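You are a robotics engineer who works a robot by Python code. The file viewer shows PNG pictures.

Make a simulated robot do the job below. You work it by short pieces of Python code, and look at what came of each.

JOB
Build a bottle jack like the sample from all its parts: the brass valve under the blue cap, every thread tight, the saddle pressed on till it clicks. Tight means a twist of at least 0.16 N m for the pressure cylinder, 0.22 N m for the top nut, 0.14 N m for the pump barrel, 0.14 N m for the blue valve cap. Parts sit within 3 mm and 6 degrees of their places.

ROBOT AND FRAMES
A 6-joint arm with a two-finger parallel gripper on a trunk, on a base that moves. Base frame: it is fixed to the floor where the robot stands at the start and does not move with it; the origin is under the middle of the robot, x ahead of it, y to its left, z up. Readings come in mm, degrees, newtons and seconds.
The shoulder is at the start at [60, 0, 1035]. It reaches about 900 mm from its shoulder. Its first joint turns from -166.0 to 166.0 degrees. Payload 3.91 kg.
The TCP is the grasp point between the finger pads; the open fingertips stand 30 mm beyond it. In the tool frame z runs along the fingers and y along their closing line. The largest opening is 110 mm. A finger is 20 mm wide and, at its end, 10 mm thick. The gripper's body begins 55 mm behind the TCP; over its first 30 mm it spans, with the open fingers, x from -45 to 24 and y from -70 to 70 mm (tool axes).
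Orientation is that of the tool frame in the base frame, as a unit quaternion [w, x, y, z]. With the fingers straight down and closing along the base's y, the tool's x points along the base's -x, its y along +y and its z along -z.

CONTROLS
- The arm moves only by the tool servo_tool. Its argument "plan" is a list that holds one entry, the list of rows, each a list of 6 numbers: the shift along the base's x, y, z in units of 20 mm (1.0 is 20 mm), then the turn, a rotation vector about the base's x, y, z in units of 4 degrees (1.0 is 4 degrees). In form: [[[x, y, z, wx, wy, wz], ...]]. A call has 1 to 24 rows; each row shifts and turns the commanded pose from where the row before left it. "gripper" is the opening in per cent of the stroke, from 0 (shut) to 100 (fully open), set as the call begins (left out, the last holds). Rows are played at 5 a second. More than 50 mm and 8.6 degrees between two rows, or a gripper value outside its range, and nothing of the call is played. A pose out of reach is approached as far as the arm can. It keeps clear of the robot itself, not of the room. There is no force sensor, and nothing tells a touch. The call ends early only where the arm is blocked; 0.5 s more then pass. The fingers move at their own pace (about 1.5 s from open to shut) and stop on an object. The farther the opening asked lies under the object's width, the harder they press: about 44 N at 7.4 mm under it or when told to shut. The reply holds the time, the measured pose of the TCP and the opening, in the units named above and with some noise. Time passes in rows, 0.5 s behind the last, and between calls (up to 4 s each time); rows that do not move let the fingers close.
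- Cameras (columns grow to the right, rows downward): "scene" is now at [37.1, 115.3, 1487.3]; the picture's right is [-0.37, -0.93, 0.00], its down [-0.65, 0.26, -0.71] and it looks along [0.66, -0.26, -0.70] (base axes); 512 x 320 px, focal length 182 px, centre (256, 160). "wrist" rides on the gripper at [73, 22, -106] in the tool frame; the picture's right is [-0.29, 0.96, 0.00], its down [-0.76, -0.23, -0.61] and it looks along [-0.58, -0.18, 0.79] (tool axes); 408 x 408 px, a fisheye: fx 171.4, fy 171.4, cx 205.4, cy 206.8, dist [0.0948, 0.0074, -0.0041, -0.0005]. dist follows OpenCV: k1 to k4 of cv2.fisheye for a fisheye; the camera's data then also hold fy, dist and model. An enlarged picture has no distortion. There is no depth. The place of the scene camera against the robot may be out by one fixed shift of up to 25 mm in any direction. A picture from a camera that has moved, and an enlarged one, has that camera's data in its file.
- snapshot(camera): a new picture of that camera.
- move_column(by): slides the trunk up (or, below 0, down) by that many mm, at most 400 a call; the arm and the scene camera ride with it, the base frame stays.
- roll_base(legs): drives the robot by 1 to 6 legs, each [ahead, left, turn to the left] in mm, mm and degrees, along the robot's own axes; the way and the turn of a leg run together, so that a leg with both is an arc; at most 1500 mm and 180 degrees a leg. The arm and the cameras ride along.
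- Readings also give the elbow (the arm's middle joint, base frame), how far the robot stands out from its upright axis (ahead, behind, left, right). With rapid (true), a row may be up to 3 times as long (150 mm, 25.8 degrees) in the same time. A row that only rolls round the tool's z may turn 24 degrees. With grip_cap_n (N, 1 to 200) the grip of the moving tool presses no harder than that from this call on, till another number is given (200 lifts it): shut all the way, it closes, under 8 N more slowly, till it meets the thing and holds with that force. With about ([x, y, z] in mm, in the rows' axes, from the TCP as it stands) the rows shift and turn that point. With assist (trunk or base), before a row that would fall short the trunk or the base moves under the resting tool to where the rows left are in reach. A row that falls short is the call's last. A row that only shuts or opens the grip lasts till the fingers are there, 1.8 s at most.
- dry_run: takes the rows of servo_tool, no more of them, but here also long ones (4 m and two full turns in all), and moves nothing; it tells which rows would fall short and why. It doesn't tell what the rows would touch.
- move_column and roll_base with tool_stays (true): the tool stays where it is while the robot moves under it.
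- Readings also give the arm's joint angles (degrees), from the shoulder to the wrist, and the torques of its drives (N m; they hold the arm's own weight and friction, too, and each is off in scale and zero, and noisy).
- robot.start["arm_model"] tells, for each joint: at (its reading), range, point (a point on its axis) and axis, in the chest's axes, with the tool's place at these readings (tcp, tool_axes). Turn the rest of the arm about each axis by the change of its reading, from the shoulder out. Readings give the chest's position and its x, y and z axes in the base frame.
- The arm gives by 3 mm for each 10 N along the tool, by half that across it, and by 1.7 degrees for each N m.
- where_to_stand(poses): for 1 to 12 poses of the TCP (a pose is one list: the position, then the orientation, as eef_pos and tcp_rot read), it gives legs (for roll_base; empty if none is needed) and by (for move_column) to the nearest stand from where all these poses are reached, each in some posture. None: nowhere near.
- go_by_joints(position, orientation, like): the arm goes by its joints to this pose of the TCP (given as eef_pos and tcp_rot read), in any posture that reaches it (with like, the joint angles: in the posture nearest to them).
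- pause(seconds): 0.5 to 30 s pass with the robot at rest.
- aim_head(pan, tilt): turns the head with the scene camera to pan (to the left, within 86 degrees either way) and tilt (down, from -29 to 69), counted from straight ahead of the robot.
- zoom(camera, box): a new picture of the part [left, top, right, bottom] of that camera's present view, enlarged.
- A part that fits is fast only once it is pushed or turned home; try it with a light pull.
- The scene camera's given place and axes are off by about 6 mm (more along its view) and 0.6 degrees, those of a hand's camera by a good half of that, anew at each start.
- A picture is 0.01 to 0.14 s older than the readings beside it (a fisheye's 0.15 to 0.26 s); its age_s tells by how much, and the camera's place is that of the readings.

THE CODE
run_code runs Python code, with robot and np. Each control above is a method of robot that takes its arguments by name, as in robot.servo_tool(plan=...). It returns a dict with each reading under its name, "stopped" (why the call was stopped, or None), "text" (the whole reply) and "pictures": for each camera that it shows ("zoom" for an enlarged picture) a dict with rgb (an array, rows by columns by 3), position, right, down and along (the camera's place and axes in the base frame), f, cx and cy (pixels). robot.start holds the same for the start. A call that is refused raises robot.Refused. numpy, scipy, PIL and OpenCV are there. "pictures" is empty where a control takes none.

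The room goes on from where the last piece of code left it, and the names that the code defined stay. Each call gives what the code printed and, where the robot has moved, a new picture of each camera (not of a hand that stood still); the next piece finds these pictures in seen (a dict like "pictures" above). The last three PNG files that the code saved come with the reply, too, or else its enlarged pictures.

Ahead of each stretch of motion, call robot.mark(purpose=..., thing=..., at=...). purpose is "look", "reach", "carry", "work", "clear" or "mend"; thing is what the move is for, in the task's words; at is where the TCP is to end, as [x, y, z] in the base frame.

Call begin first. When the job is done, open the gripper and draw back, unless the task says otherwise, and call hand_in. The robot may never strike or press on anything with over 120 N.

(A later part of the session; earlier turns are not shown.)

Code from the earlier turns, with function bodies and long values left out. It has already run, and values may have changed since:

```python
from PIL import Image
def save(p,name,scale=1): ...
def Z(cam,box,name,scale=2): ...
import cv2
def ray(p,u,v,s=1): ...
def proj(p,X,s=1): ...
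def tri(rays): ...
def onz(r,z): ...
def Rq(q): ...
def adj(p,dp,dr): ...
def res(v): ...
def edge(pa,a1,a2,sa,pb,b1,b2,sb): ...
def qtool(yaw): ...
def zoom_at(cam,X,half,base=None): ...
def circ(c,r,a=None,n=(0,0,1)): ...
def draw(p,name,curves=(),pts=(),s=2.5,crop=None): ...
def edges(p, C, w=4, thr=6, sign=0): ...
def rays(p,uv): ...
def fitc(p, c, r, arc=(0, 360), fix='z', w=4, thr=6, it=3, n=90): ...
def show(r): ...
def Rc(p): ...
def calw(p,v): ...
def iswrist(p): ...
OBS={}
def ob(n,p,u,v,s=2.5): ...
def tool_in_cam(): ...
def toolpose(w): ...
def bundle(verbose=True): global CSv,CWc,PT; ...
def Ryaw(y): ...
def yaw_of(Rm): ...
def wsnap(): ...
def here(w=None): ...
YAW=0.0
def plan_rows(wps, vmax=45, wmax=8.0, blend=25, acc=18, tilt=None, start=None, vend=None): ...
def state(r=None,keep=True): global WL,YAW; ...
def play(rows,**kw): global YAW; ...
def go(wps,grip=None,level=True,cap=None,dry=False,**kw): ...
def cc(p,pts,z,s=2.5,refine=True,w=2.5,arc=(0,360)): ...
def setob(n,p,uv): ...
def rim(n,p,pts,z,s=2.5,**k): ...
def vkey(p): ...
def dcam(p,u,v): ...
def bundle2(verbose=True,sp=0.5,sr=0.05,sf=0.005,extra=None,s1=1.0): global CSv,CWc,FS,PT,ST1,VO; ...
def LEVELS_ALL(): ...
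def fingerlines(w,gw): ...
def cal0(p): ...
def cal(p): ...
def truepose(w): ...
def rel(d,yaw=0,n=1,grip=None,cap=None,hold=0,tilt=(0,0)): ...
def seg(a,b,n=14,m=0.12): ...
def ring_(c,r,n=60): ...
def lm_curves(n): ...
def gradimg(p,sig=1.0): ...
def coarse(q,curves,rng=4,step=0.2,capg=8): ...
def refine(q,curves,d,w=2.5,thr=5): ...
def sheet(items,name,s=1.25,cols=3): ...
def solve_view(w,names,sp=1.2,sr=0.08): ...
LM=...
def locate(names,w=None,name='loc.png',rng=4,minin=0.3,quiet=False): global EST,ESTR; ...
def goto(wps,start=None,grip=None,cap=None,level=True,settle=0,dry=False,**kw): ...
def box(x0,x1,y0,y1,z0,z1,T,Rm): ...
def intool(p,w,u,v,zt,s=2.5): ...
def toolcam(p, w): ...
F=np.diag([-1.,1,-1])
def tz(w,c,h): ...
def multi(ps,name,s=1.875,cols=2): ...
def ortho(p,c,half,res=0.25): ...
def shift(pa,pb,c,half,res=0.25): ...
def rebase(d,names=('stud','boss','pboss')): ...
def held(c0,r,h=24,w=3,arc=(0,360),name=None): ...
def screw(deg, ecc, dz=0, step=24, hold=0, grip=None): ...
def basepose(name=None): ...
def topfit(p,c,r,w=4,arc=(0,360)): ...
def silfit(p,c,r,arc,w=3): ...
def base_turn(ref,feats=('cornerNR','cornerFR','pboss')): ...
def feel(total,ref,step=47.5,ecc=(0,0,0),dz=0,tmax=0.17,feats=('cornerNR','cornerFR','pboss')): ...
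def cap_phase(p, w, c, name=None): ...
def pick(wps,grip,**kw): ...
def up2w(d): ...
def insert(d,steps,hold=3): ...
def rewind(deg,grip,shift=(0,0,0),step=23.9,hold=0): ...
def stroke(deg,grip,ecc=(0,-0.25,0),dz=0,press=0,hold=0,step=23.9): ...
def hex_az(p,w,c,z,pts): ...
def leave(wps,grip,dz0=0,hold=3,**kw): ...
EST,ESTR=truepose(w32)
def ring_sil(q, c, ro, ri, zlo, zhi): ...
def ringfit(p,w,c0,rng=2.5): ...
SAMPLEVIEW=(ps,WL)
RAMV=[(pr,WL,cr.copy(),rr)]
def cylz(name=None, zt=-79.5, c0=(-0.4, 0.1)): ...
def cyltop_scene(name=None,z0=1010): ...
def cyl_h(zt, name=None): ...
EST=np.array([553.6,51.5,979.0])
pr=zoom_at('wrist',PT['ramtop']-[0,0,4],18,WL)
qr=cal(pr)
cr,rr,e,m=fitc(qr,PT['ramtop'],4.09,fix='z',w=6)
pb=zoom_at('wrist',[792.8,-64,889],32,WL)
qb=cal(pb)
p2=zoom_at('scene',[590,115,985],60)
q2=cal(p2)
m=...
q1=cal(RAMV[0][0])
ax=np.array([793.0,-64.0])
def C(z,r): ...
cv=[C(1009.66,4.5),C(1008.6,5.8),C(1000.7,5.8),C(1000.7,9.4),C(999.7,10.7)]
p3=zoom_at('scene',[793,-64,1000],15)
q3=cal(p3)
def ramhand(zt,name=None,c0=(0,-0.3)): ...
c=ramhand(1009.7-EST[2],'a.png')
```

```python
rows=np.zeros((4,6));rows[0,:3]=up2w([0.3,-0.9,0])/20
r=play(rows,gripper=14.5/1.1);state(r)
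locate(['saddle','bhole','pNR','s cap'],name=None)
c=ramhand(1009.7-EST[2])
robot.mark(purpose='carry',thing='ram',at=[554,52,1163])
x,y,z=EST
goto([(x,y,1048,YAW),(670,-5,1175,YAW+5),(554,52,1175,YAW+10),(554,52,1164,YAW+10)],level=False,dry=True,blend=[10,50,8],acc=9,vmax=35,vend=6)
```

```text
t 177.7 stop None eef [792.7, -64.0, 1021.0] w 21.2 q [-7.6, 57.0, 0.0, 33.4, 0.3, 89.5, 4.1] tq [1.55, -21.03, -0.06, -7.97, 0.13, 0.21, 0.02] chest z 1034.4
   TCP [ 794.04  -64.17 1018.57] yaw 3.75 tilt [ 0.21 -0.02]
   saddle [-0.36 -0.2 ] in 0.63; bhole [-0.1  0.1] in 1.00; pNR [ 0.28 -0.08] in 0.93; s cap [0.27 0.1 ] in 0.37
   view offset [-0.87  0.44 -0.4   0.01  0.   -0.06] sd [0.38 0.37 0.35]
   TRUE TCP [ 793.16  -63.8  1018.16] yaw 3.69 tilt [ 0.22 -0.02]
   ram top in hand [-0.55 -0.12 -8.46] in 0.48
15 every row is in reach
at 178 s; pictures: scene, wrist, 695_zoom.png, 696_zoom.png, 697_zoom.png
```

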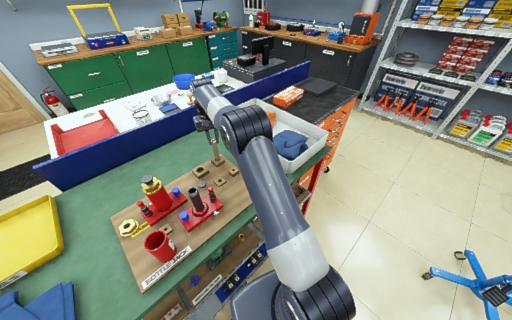

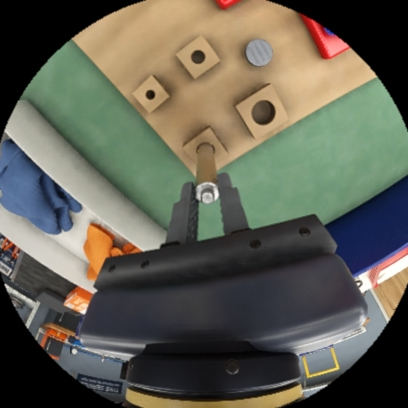

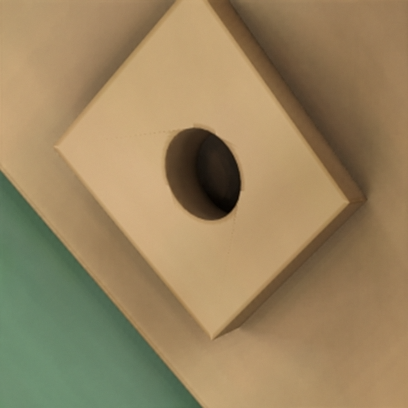

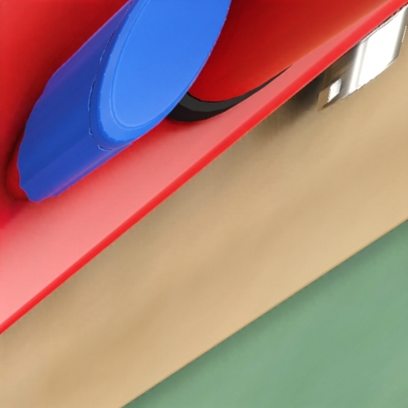

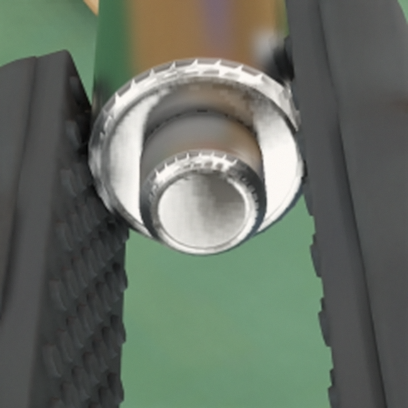

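```python
r=rel([0,0,13],n=3,hold=2)
locate(['saddle','bhole','pNR','s cap'],name=None)
c=ramhand(-8.46,'a.png',c0=(-0.5,-0.1))
pb=zoom_at('wrist',[793,-64,893],25,WL);qb=toolcam(pb,WL);draw(qb,'b.png',[circ([-0.5,-0.1,-8.46-139.4+z],12) for z in(0,)],s=2.5)
p3=zoom_at('scene',[793,-64,900],15);save(p3,'c.png',2.5)
```

```text
t 178.8 stop None eef [794.5, -65.4, 1032.9] w 21.2 q [-7.6, 57.1, 0.0, 31.0, 0.4, 91.9, 4.0] tq [1.15, -23.8, -0.06, -9.19, 0.03, -0.05, 0.05] chest z 1034.4
   TCP [ 796.12  -64.42 1032.41] yaw 3.69 tilt [0.34 0.14]
   saddle [-0.28 -0.16] in 0.67; bhole [-0.04  0.15] in 1.00; pNR [ 0.22 -0.09] in 0.79; s cap [0.33 0.25] in 0.52
   view offset [-1.73  0.01 -1.21 -0.    0.01 -0.05] sd [0.4  0.38 0.39]
   TRUE TCP [ 794.36  -64.48 1031.19] yaw 3.64 tilt [0.34 0.15]
   ram top in hand [-0.52 -0.13 -8.46] in 0.44
at 179 s; pictures: scene, wrist, a.png, b.png, c.png
```

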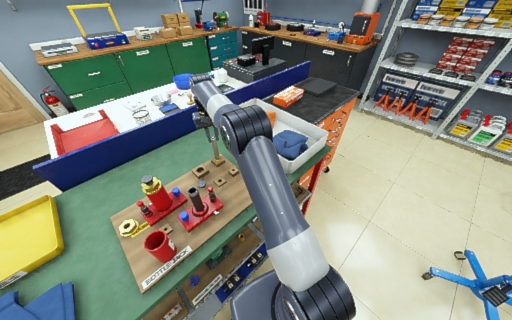

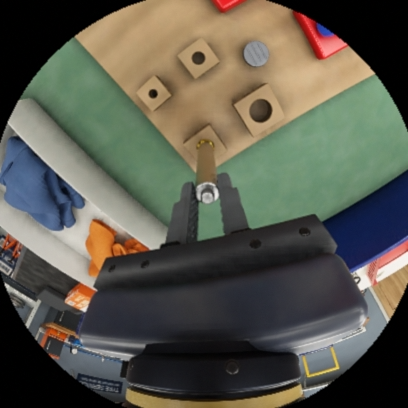

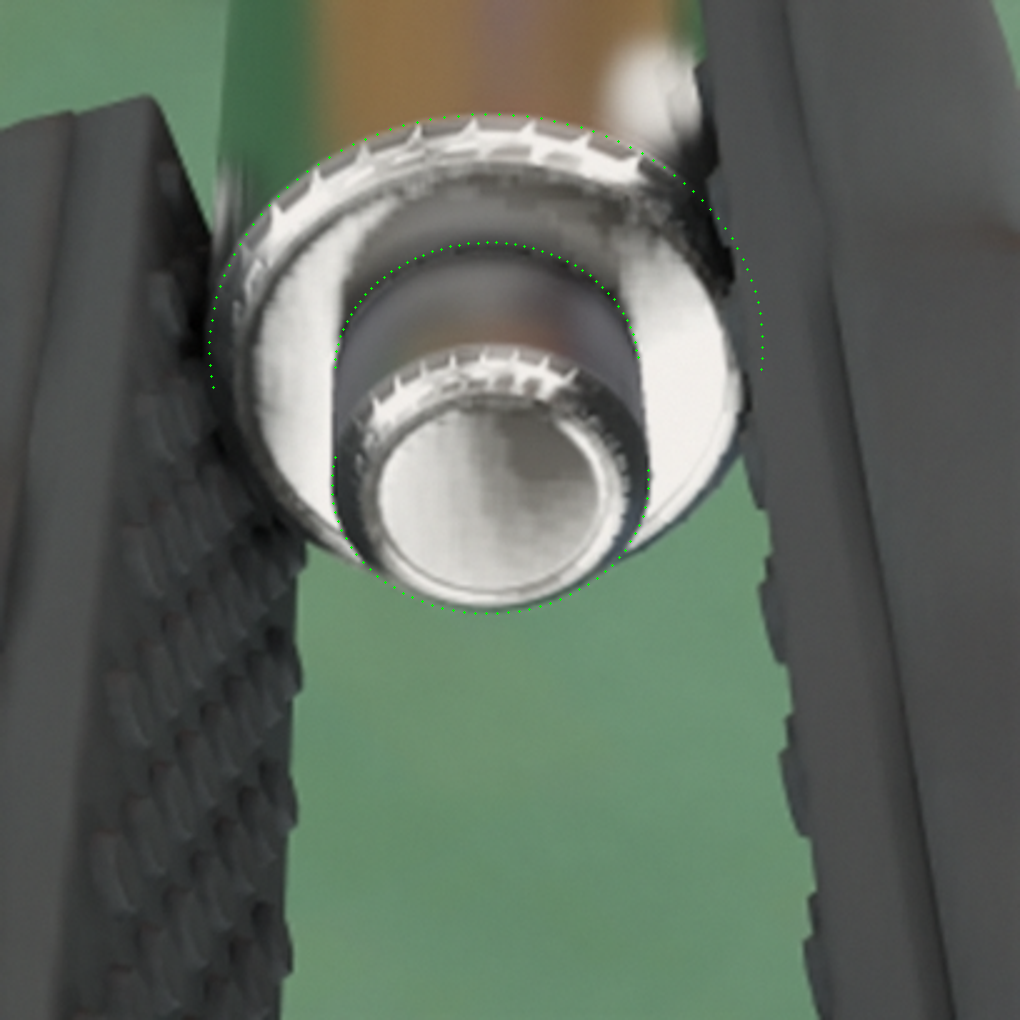

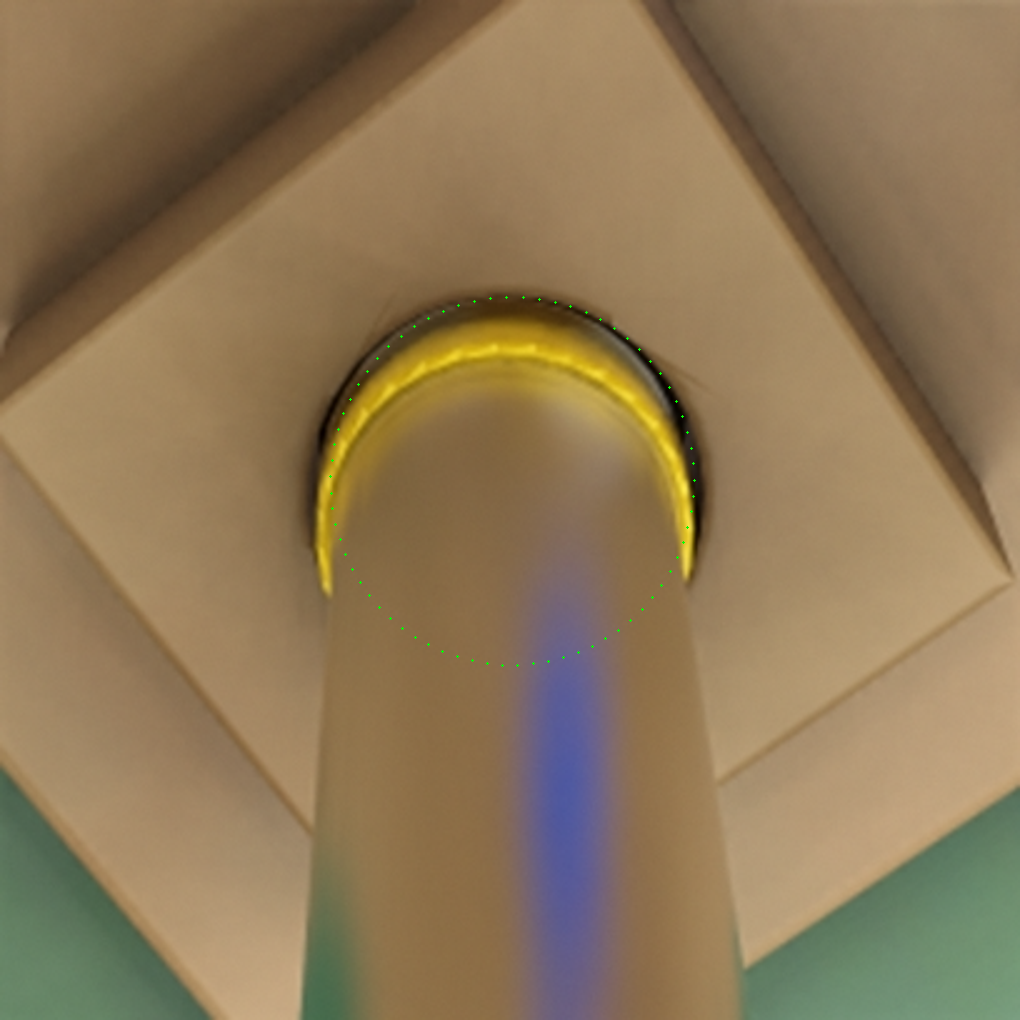

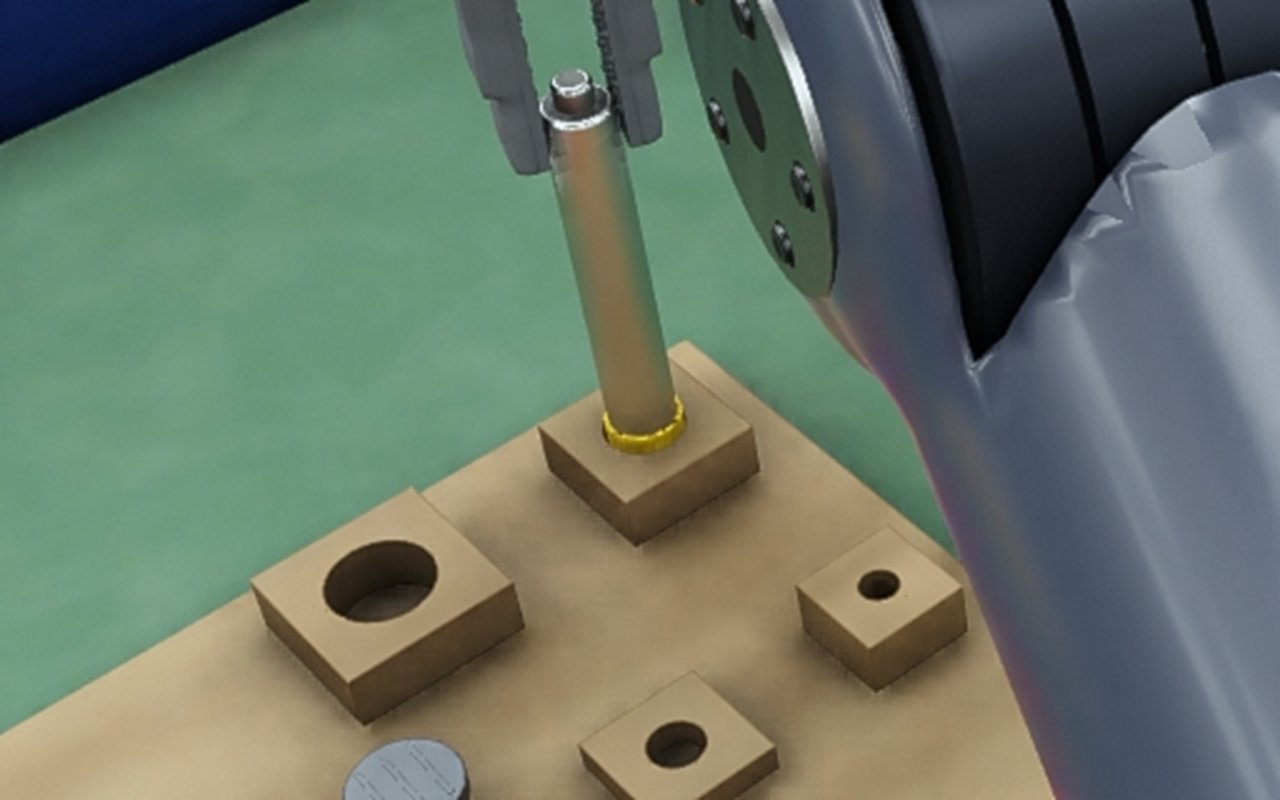

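```python
x,y,z=EST
r=goto([(x-0.8,y+0.3,1054,YAW),(670,-5,1174,YAW+5),(554.6,51.8,1174,YAW+10),(554.6,51.8,1163,YAW+10)],level=False,blend=[10,50,8],acc=8,vmax=32,vend=6,settle=3)
PT['mycyl']=np.array([554.4,51.9,1007.4]);OBS['mycyl']=[];LM['mycyl']=dict(r=[(13.42,0),(15.13,0)])
locate(['saddle','s cap','vhole','sleeve top','nut top'],name=None)
c=ramhand(-8.46,None,c0=(-0.5,-0.1))
pb=zoom_at('wrist',[554.4,51.9,1010],25,WL);qb=cal(pb);foot=EST+ESTR@F@np.array([-0.5,-0.1,-147.9])
draw(qb,'b.png',[circ(foot,12),circ(PT['mycyl'],13.42)],s=2.5)
p3=zoom_at('scene',[554,52,1012],15);q3=cal(p3);draw(q3,'c.png',[circ(foot,12),circ(PT['mycyl'],13.42)],s=2.5);print(foot)
```

```text
rows 18 aim [ 554.6    51.8  1163.     13.69]
t 182.5 stop None eef [553.8, 52.5, 1165.7] w 21.2 q [-27.8, 19.4, 0.0, 68.5, 0.1, 91.9, 14.2] tq [1.7, -12.61, -0.07, -9.39, 0.11, 0.1, 0.01] chest z 1035.0
   TCP [ 553.68   53.32 1163.28] yaw 13.69 tilt [0.09 0.01]
   saddle [-0.73  0.15] in 0.28; s cap [ 0.01 -0.11] in 0.52; vhole [0.33 0.42] in 1.00; sleeve top [-0.01  0.1 ] in 0.75; nut top [-0.27 -0.02] in 1.00
   view offset [ 0.22 -0.36 -0.58 -0.01 -0.01  0.01] sd [0.47 0.46 0.52]
   TRUE TCP [ 553.92   52.96 1162.72] yaw 13.70 tilt [ 0.08 -0.  ]
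   ram top in hand [-0.55 -0.12 -8.46] in 0.45
[ 553.47   52.95 1014.82]
at 183 s; pictures: scene, wrist, b.png, c.png
```

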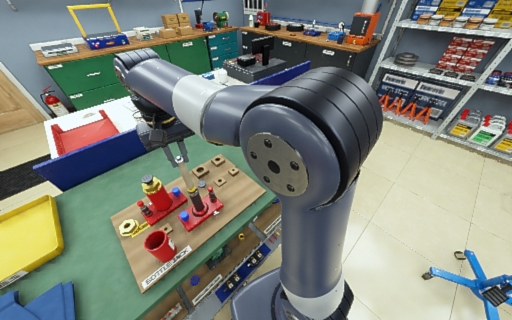

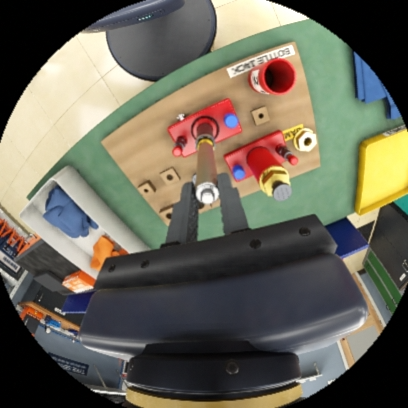

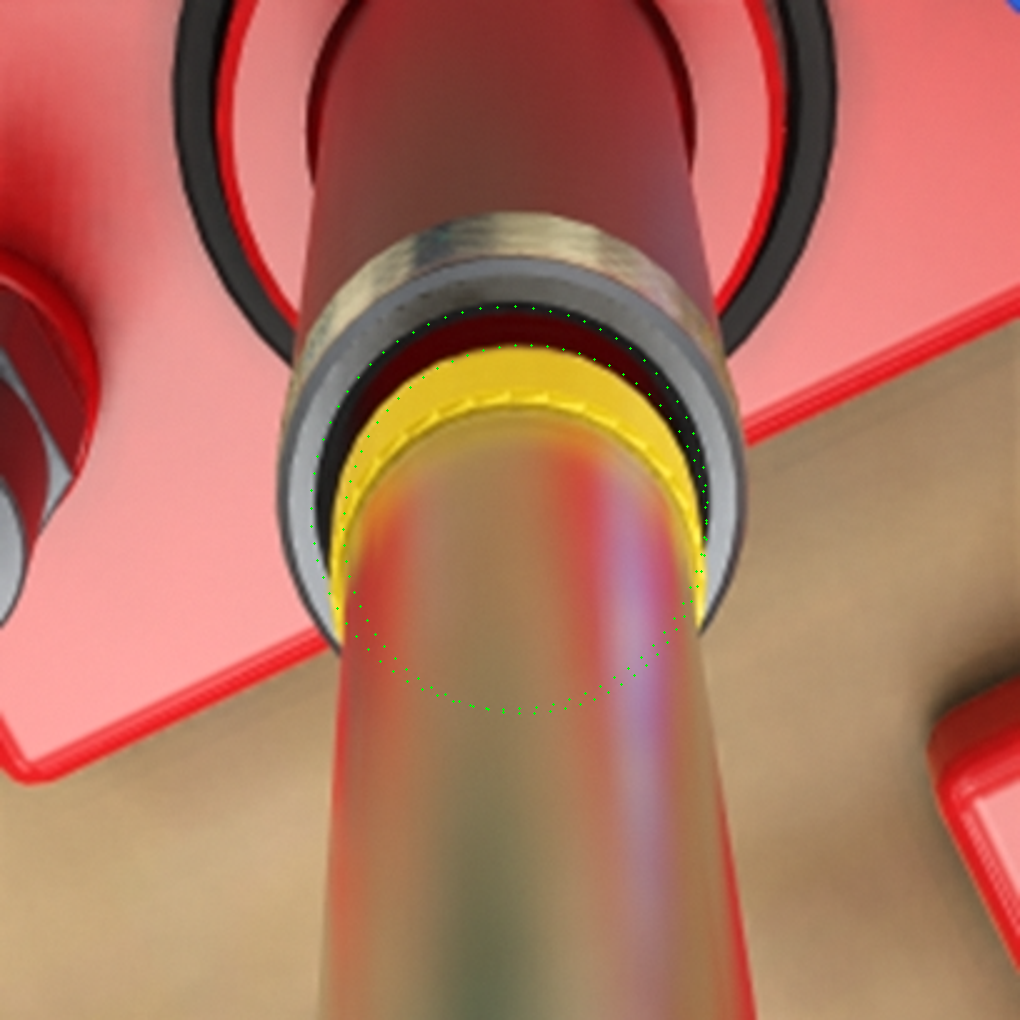

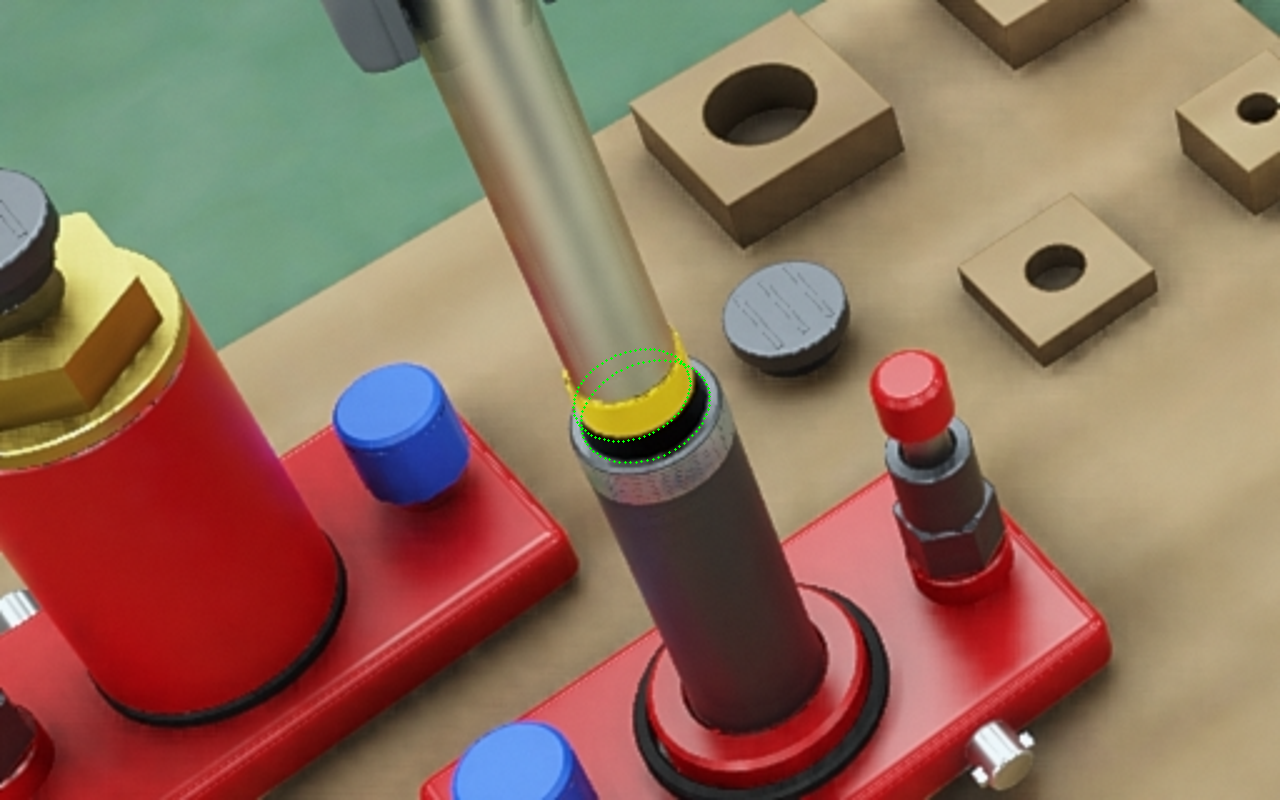

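```python
def camaz(q,c): d=q['position']-c;return np.degrees(np.arctan2(d[1],d[0]))
res={}
for nm,q in(('wrist',qb),('scene',q3)):
    a=camaz(q,foot)
    cp,rp,e,m=fitc(q,foot+[0,-0.3,1],12.0,fix='none',w=5,arc=(a-70,a+70));
    cv_=[circ(PT['mycyl'],15.13,np.radians(np.linspace(a-110,a+110,60))),circ(PT['mycyl'],13.42,np.radians(np.linspace(a-95,a+95,60)))]
    d,sc=coarse(q,cv_,2,0.1);d,m2,fr,E=refine(q,cv_,d)
    res[nm]=(q,cp,PT['mycyl']+d);print(nm,'az %.0f'%a,'piston',cp,'%.2f'%m,'cyl',PT['mycyl']+d,fr,'diff',PT['mycyl']+d-cp)
    draw(q,nm+'.png',[circ(cp,12)]+[C+d for C in cv_],s=2.5)
def rr(q,X): d=X-q['position'];return (q['position'],d/np.linalg.norm(d))
print('piston tri',tri([rr(res[n][0],res[n][1]) for n in res]),'cyl tri',tri([rr(res[n][0],res[n][2]) for n in res]))
```

```text
wrist az 179 piston [ 553.18   52.33 1015.82] 0.03 cyl [ 554.09   52.15 1007.4 ] 0.9583333333333334 diff [ 0.92 -0.18 -8.42]
scene az -170 piston [ 553.34   51.98 1015.82] 0.04 cyl [ 555.08   52.06 1007.4 ] 0.49166666666666664 diff [ 1.74  0.08 -8.42]
piston tri (array([ 553.21,   52.15, 1015.89]), [0.2, 0.2]) cyl tri (array([ 553.64,   51.99, 1009.03]), [0.2, 0.2])
at 183 s; pictures: wrist.png, scene.png
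```

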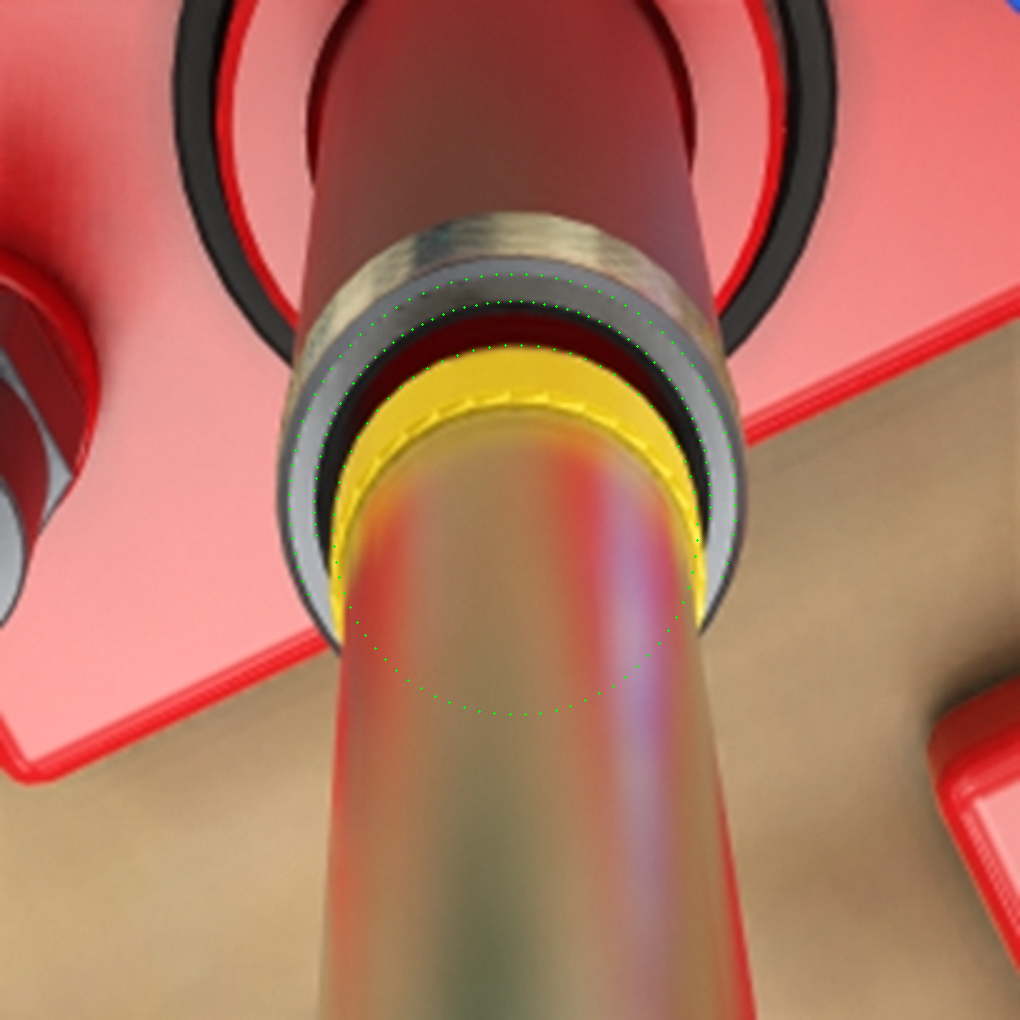

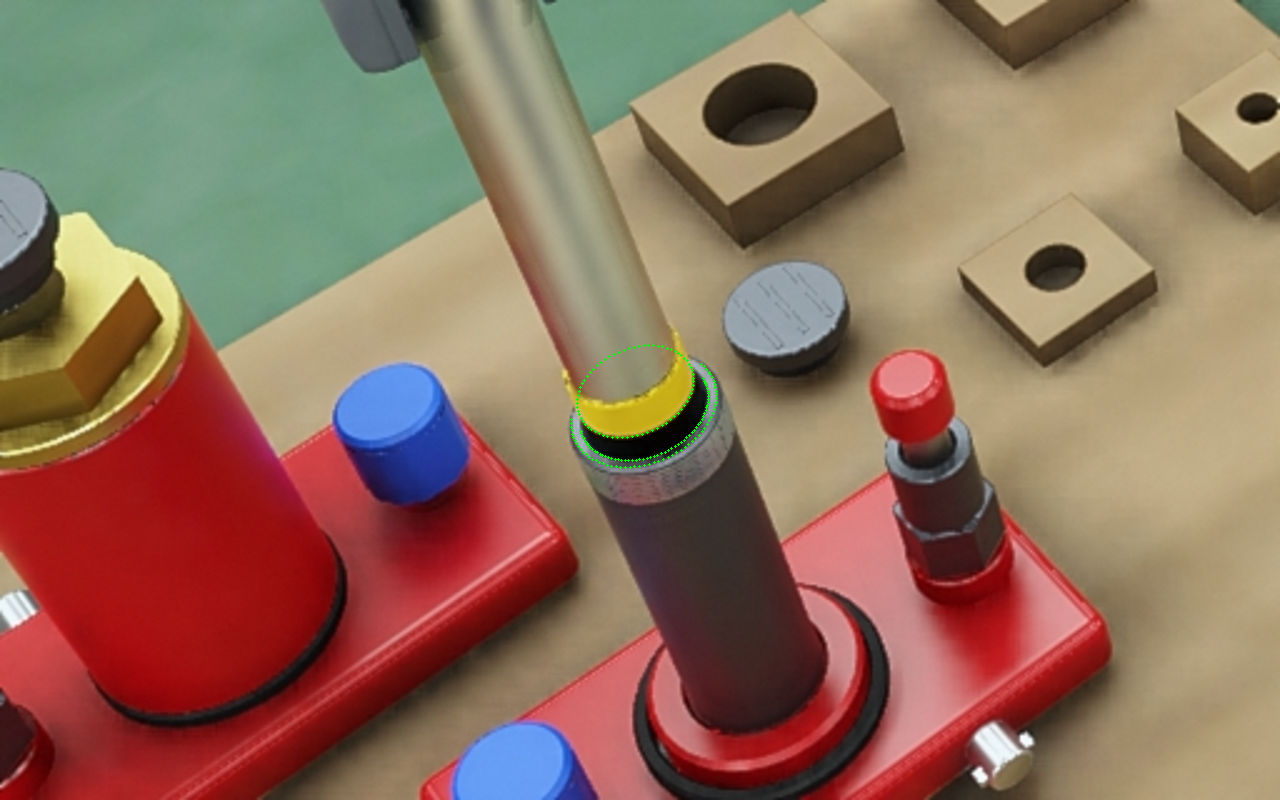

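```python
robot.mark(purpose='carry',thing='ram',at=[554.5,52.3,1043])
r=insert(np.array([0.9,-0.2,0]),[2,3,3,4,6],hold=2)
locate(['saddle','s cap','vhole','sleeve top','nut top'],name=None)
c=ramhand(-8.46,None,c0=(-0.5,-0.1))
pb=zoom_at('wrist',[554.4,51.9,1008],25,WL);save(pb,'b.png',2)
p3=zoom_at('scene',[554,52,1012],15);save(p3,'c.png',2.5)
```

```text
t 184.0 stop None eef [554.9, 52.5, 1148.0] w 21.2 q [-27.7, 19.9, 0.0, 71.0, 0.1, 89.0, 14.1] tq [1.72, -12.55, 0.09, -9.62, 0.13, 0.09, 0.0] chest z 1035.0
   TCP [ 556.02   51.93 1145.71] yaw 13.69 tilt [ 0.1  -0.01]
   saddle [-1.14  0.64] in 0.15; s cap [-0.01  0.02] in 0.50; vhole [0.42 0.46] in 1.00; sleeve top [0.17 0.  ] in 0.55; nut top [-0.23 -0.02] in 1.00
   view offset [-0.92  0.72 -0.91  0.    0.03  0.  ] sd [0.5  0.44 0.51]
   TRUE TCP [ 555.04   52.66 1144.75] yaw 13.69 tilt [0.1  0.02]
   ram top in hand [-0.58 -0.12 -8.46] in 0.39
at 184 s; pictures: scene, wrist, b.png, c.png
```

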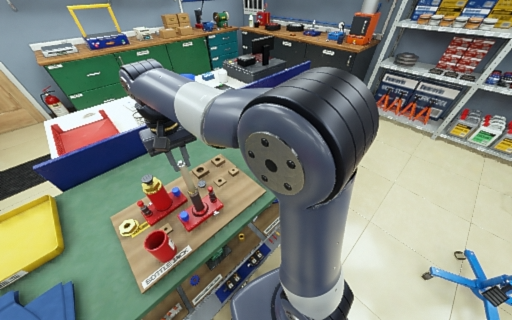

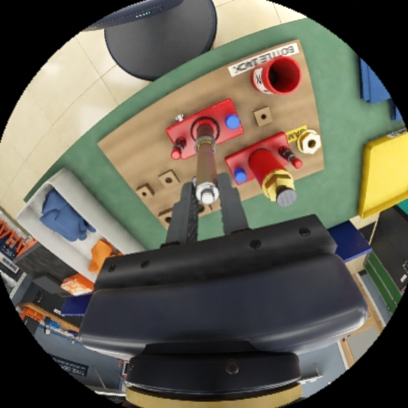

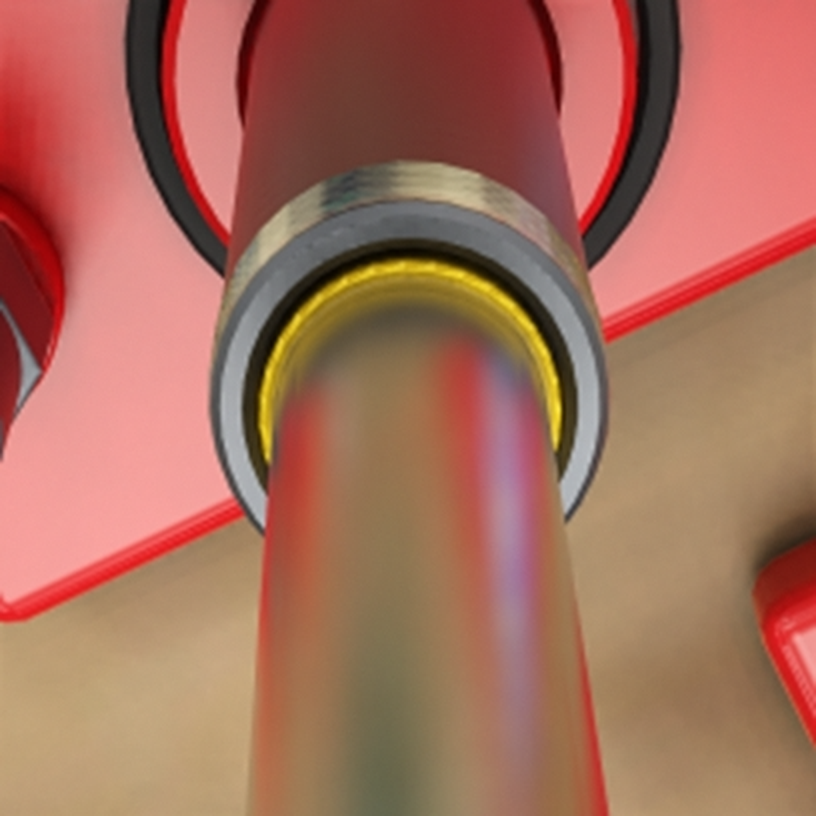

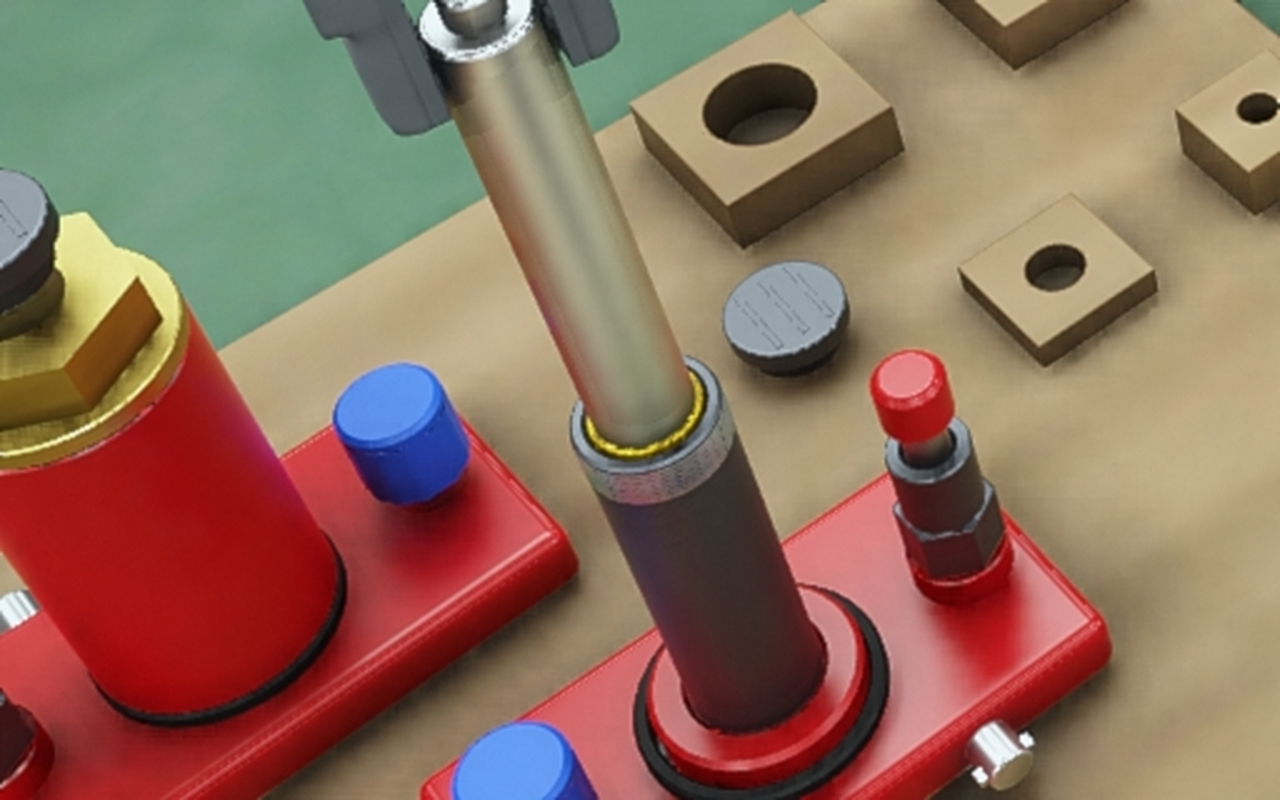

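```python
r=insert(np.array([-0.3,-0.3,0]),[8,14,18,18,18,12,6,4],hold=2)
locate(['saddle','s cap','vhole','sleeve top','nut top'],name=None)
c=ramhand(-8.46,'a.png',c0=(-0.5,-0.1))
p3=zoom_at('scene',[590,115,1000],45);save(p3,'c.png',2.5)
```

```text
t 186.1 stop None eef [554.2, 51.5, 1049.6] w 21.2 q [-27.8, 23.3, 0.0, 83.6, 0.1, 72.9, 14.2] tq [1.64, -13.68, 0.04, -8.71, 0.18, 0.2, 0.01] chest z 1035.0
   TCP [ 554.44   51.94 1047.83] yaw 13.68 tilt [ 0.05 -0.03]
   saddle [-0.33 -0.14] in 0.37; s cap [0.25 0.07] in 0.42; vhole [0.42 0.42] in 1.00; sleeve top [-0.43 -0.  ] in 0.47; nut top [-0.31 -0.12] in 1.00
   view offset [-0.59  0.49 -0.86 -0.   -0.    0.07] sd [0.44 0.41 0.43]
   TRUE TCP [ 553.87   52.54 1046.97] yaw 13.76 tilt [ 0.05 -0.03]
   ram top in hand [-0.6  -0.14 -8.46] in 0.41
at 186 s; pictures: scene, wrist, a.png, c.png
```

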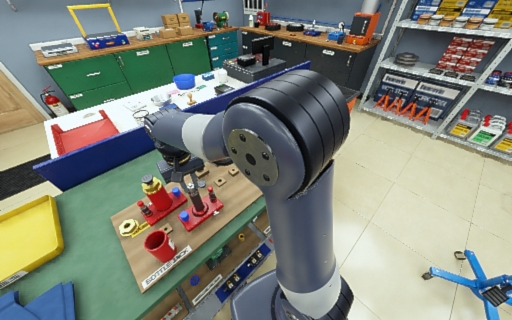

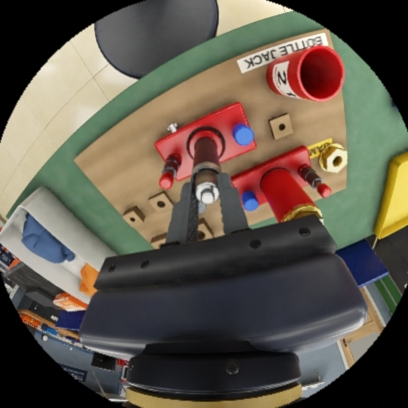

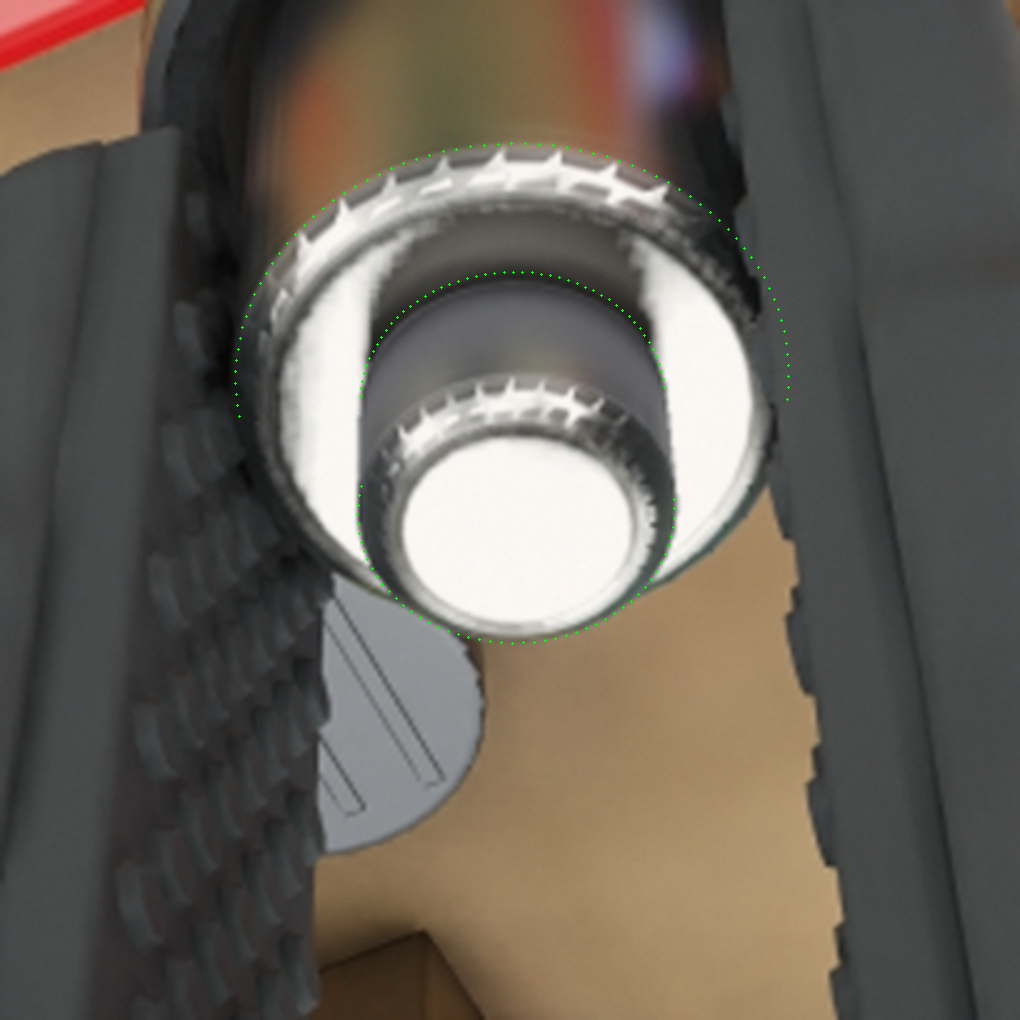

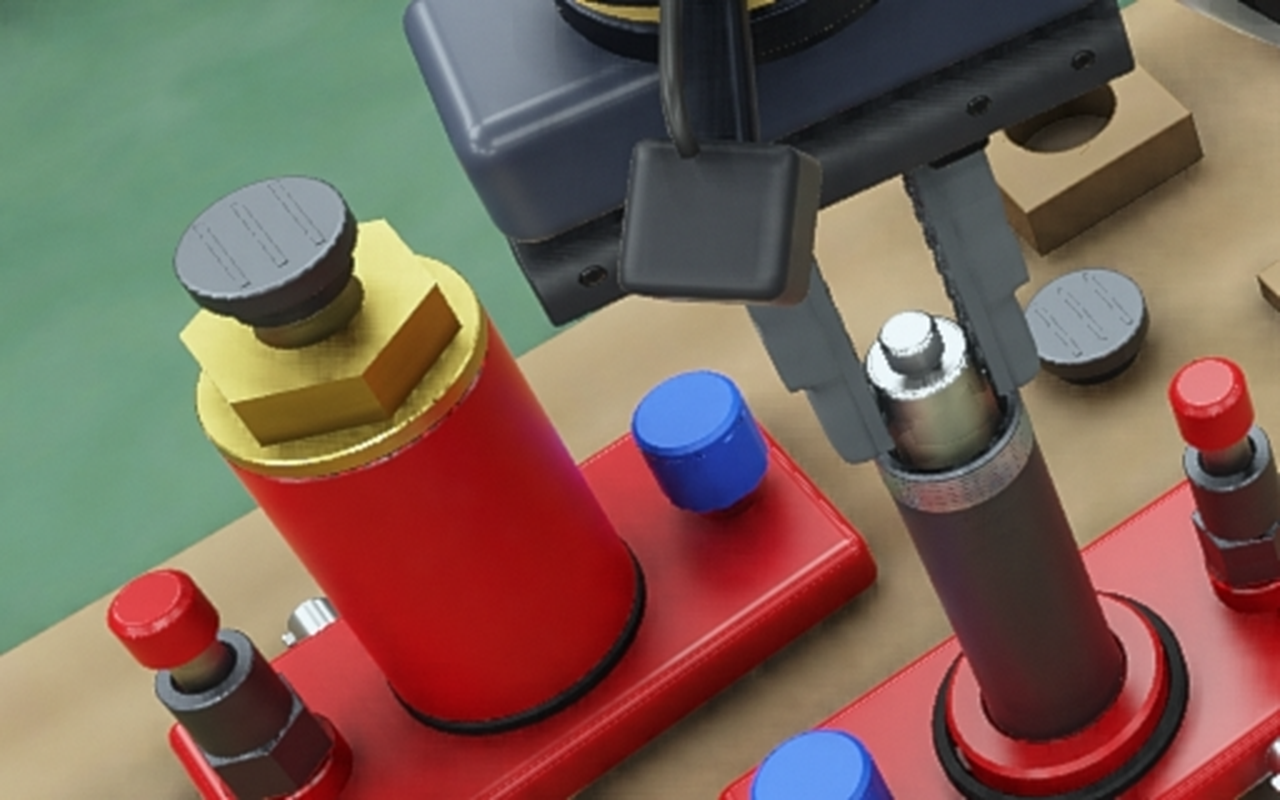

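```python
for k in range(2):
    r=insert(np.zeros(3),[2.5,2.5] if k==0 else [2.5,2],hold=1)
    if r['joint torques'][1]>-12.3: break
locate(['saddle','s cap','vhole','sleeve top','nut top'],name=None)
c=ramhand(-8.46,None,c0=(-0.5,-0.1))
p3=zoom_at('scene',[590,115,1000],45);save(p3,'c.png',2.5)
```

```text
t 186.8 stop None eef [554.0, 52.7, 1044.2] w 21.2 q [-27.7, 23.7, 0.0, 83.9, 0.1, 72.2, 14.1] tq [1.71, -13.31, -0.03, -8.76, 0.16, 0.0, 0.0] chest z 1035.0
   TCP [ 555.14   51.49 1043.7 ] yaw 13.55 tilt [ 0.12 -0.08]
t 187.5 stop None eef [554.3, 52.3, 1044.1] w 21.2 q [-27.6, 23.8, 0.0, 83.9, 0.3, 72.2, 13.9] tq [1.99, -9.89, -0.12, -5.72, 0.05, -0.07, -0.02] chest z 1035.2
   TCP [ 554.28   51.78 1044.06] yaw 13.73 tilt [0.25 0.01]
   saddle [-0.3  -0.12] in 0.40; s cap [0.25 0.07] in 0.47; vhole [0.37 0.53] in 1.00; sleeve top [-0.1  -0.19] in 0.47; nut top [-0.51 -0.  ] in 1.00
   view offset [ 0.03  0.2  -1.54 -0.02 -0.01  0.03] sd [0.4  0.4  0.42]
   TRUE TCP [ 554.34   51.99 1042.55] yaw 13.77 tilt [ 0.24 -0.  ]
   ram top in hand [-0.59 -0.14 -8.46] in 0.39
at 188 s; pictures: scene, wrist, c.png
```

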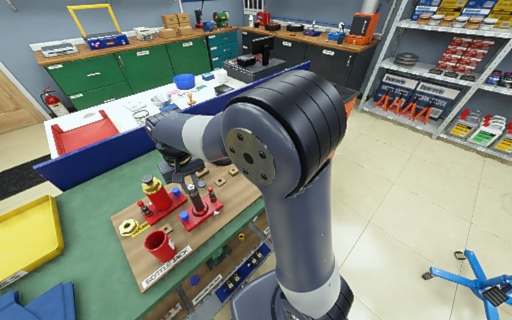

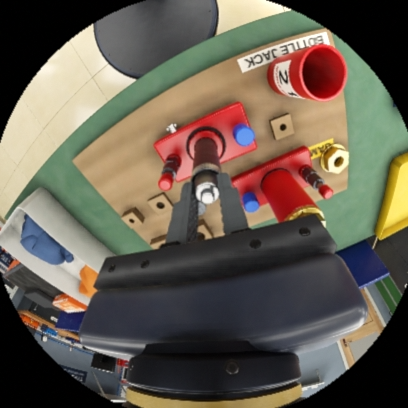

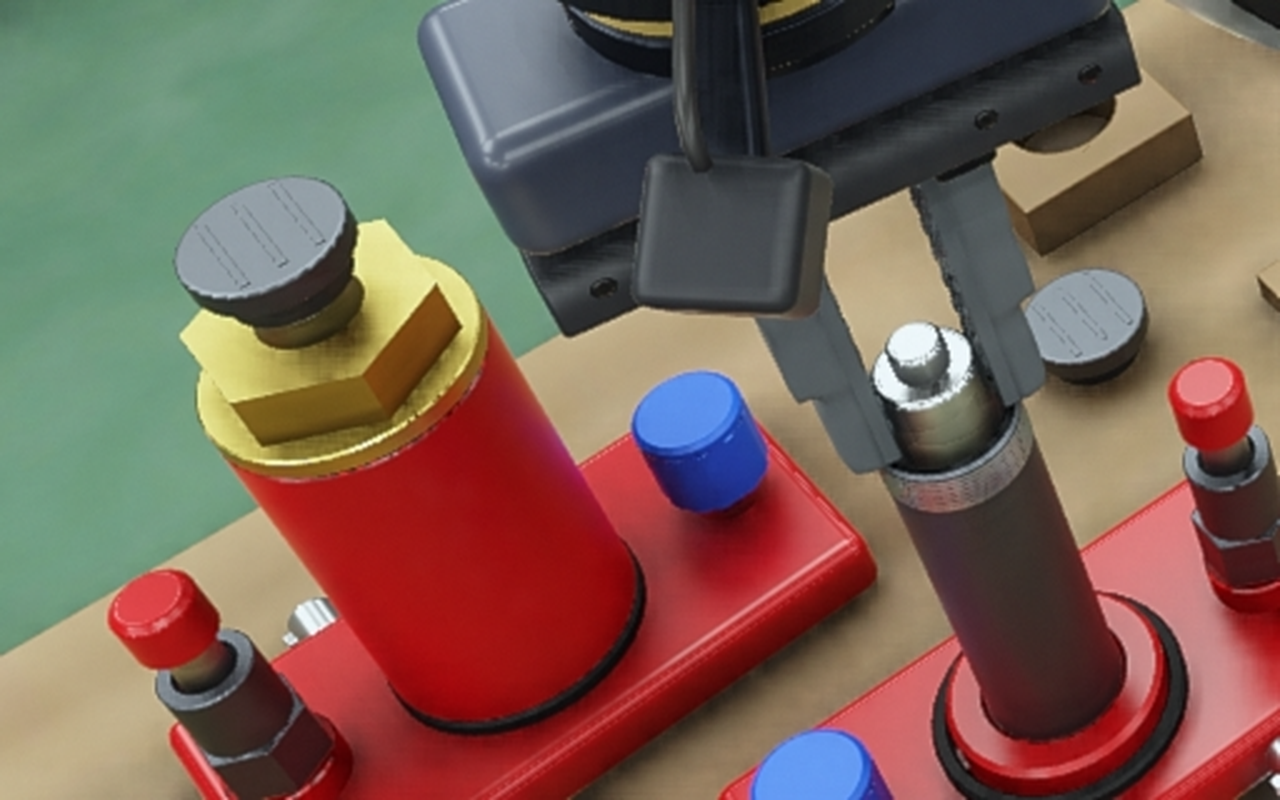

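```python
def unroll(q,c,r,a0,a1,z0,z1,name=None,k=4):
    A=np.arange(a0,a1,1/k);Z=np.arange(z1,z0,-np.radians(1/k)*r)
    AA,ZZ=np.meshgrid(np.radians(A),Z);X=np.stack([c[0]+r*np.cos(AA),c[1]+r*np.sin(AA),ZZ],-1).reshape(-1,3)
    uv=np.array(proj(q,X)).reshape(ZZ.shape+(2,)).astype(np.float32)
    im=cv2.remap(np.ascontiguousarray(q['rgb']),uv[...,0]-0.5,uv[...,1]-0.5,cv2.INTER_CUBIC).copy()
    for a in range(int(np.ceil(a0/20))*20,int(a1),20):
        x=int((a-a0)*k);cv2.line(im,(x,0),(x,25),(0,255,0),1);cv2.putText(im,str(a),(x+2,20),0,0.5,(0,255,0),1)
    for z in range(int(np.ceil(z0/20))*20,int(z1),20):
        y=int((z1-z)/(np.radians(1/k)*r));cv2.line(im,(0,y),(20,y),(0,255,0),1);cv2.putText(im,str(z),(22,y+5),0,0.5,(0,255,0),1)
    if name: Image.fromarray(im).save(name)
    return im
import cv2
from PIL import Image
pw=zoom_at('wrist',[450.1,176.1,925],65,WL);qw=cal(pw);a=camaz(qw,np.array([450.1,176.1,925]));print(a)
unroll(qw,(450.1,176.1),30,a-85,a+85,868,975,'a.png')
ps_=zoom_at('scene',[450.1,176.1,925],55);qs_=cal(ps_);a=camaz(qs_,np.array([450.1,176.1,925]));print(a)
unroll(qs_,(450.1,176.1),30,a-85,a+85,868,975,'b.png')
qs=cal(SAMPLEVIEW[0]);a=camaz(qs,np.array([626,176.5,925]));print(a)
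unroll(qs,(626,176.5),30,a-85,a+85,890,1000,'c.png');
```

```text
-79.43205236922977
-147.00551416705574
-72.50955107451239
at 188 s; pictures: a.png, b.png, c.png
```

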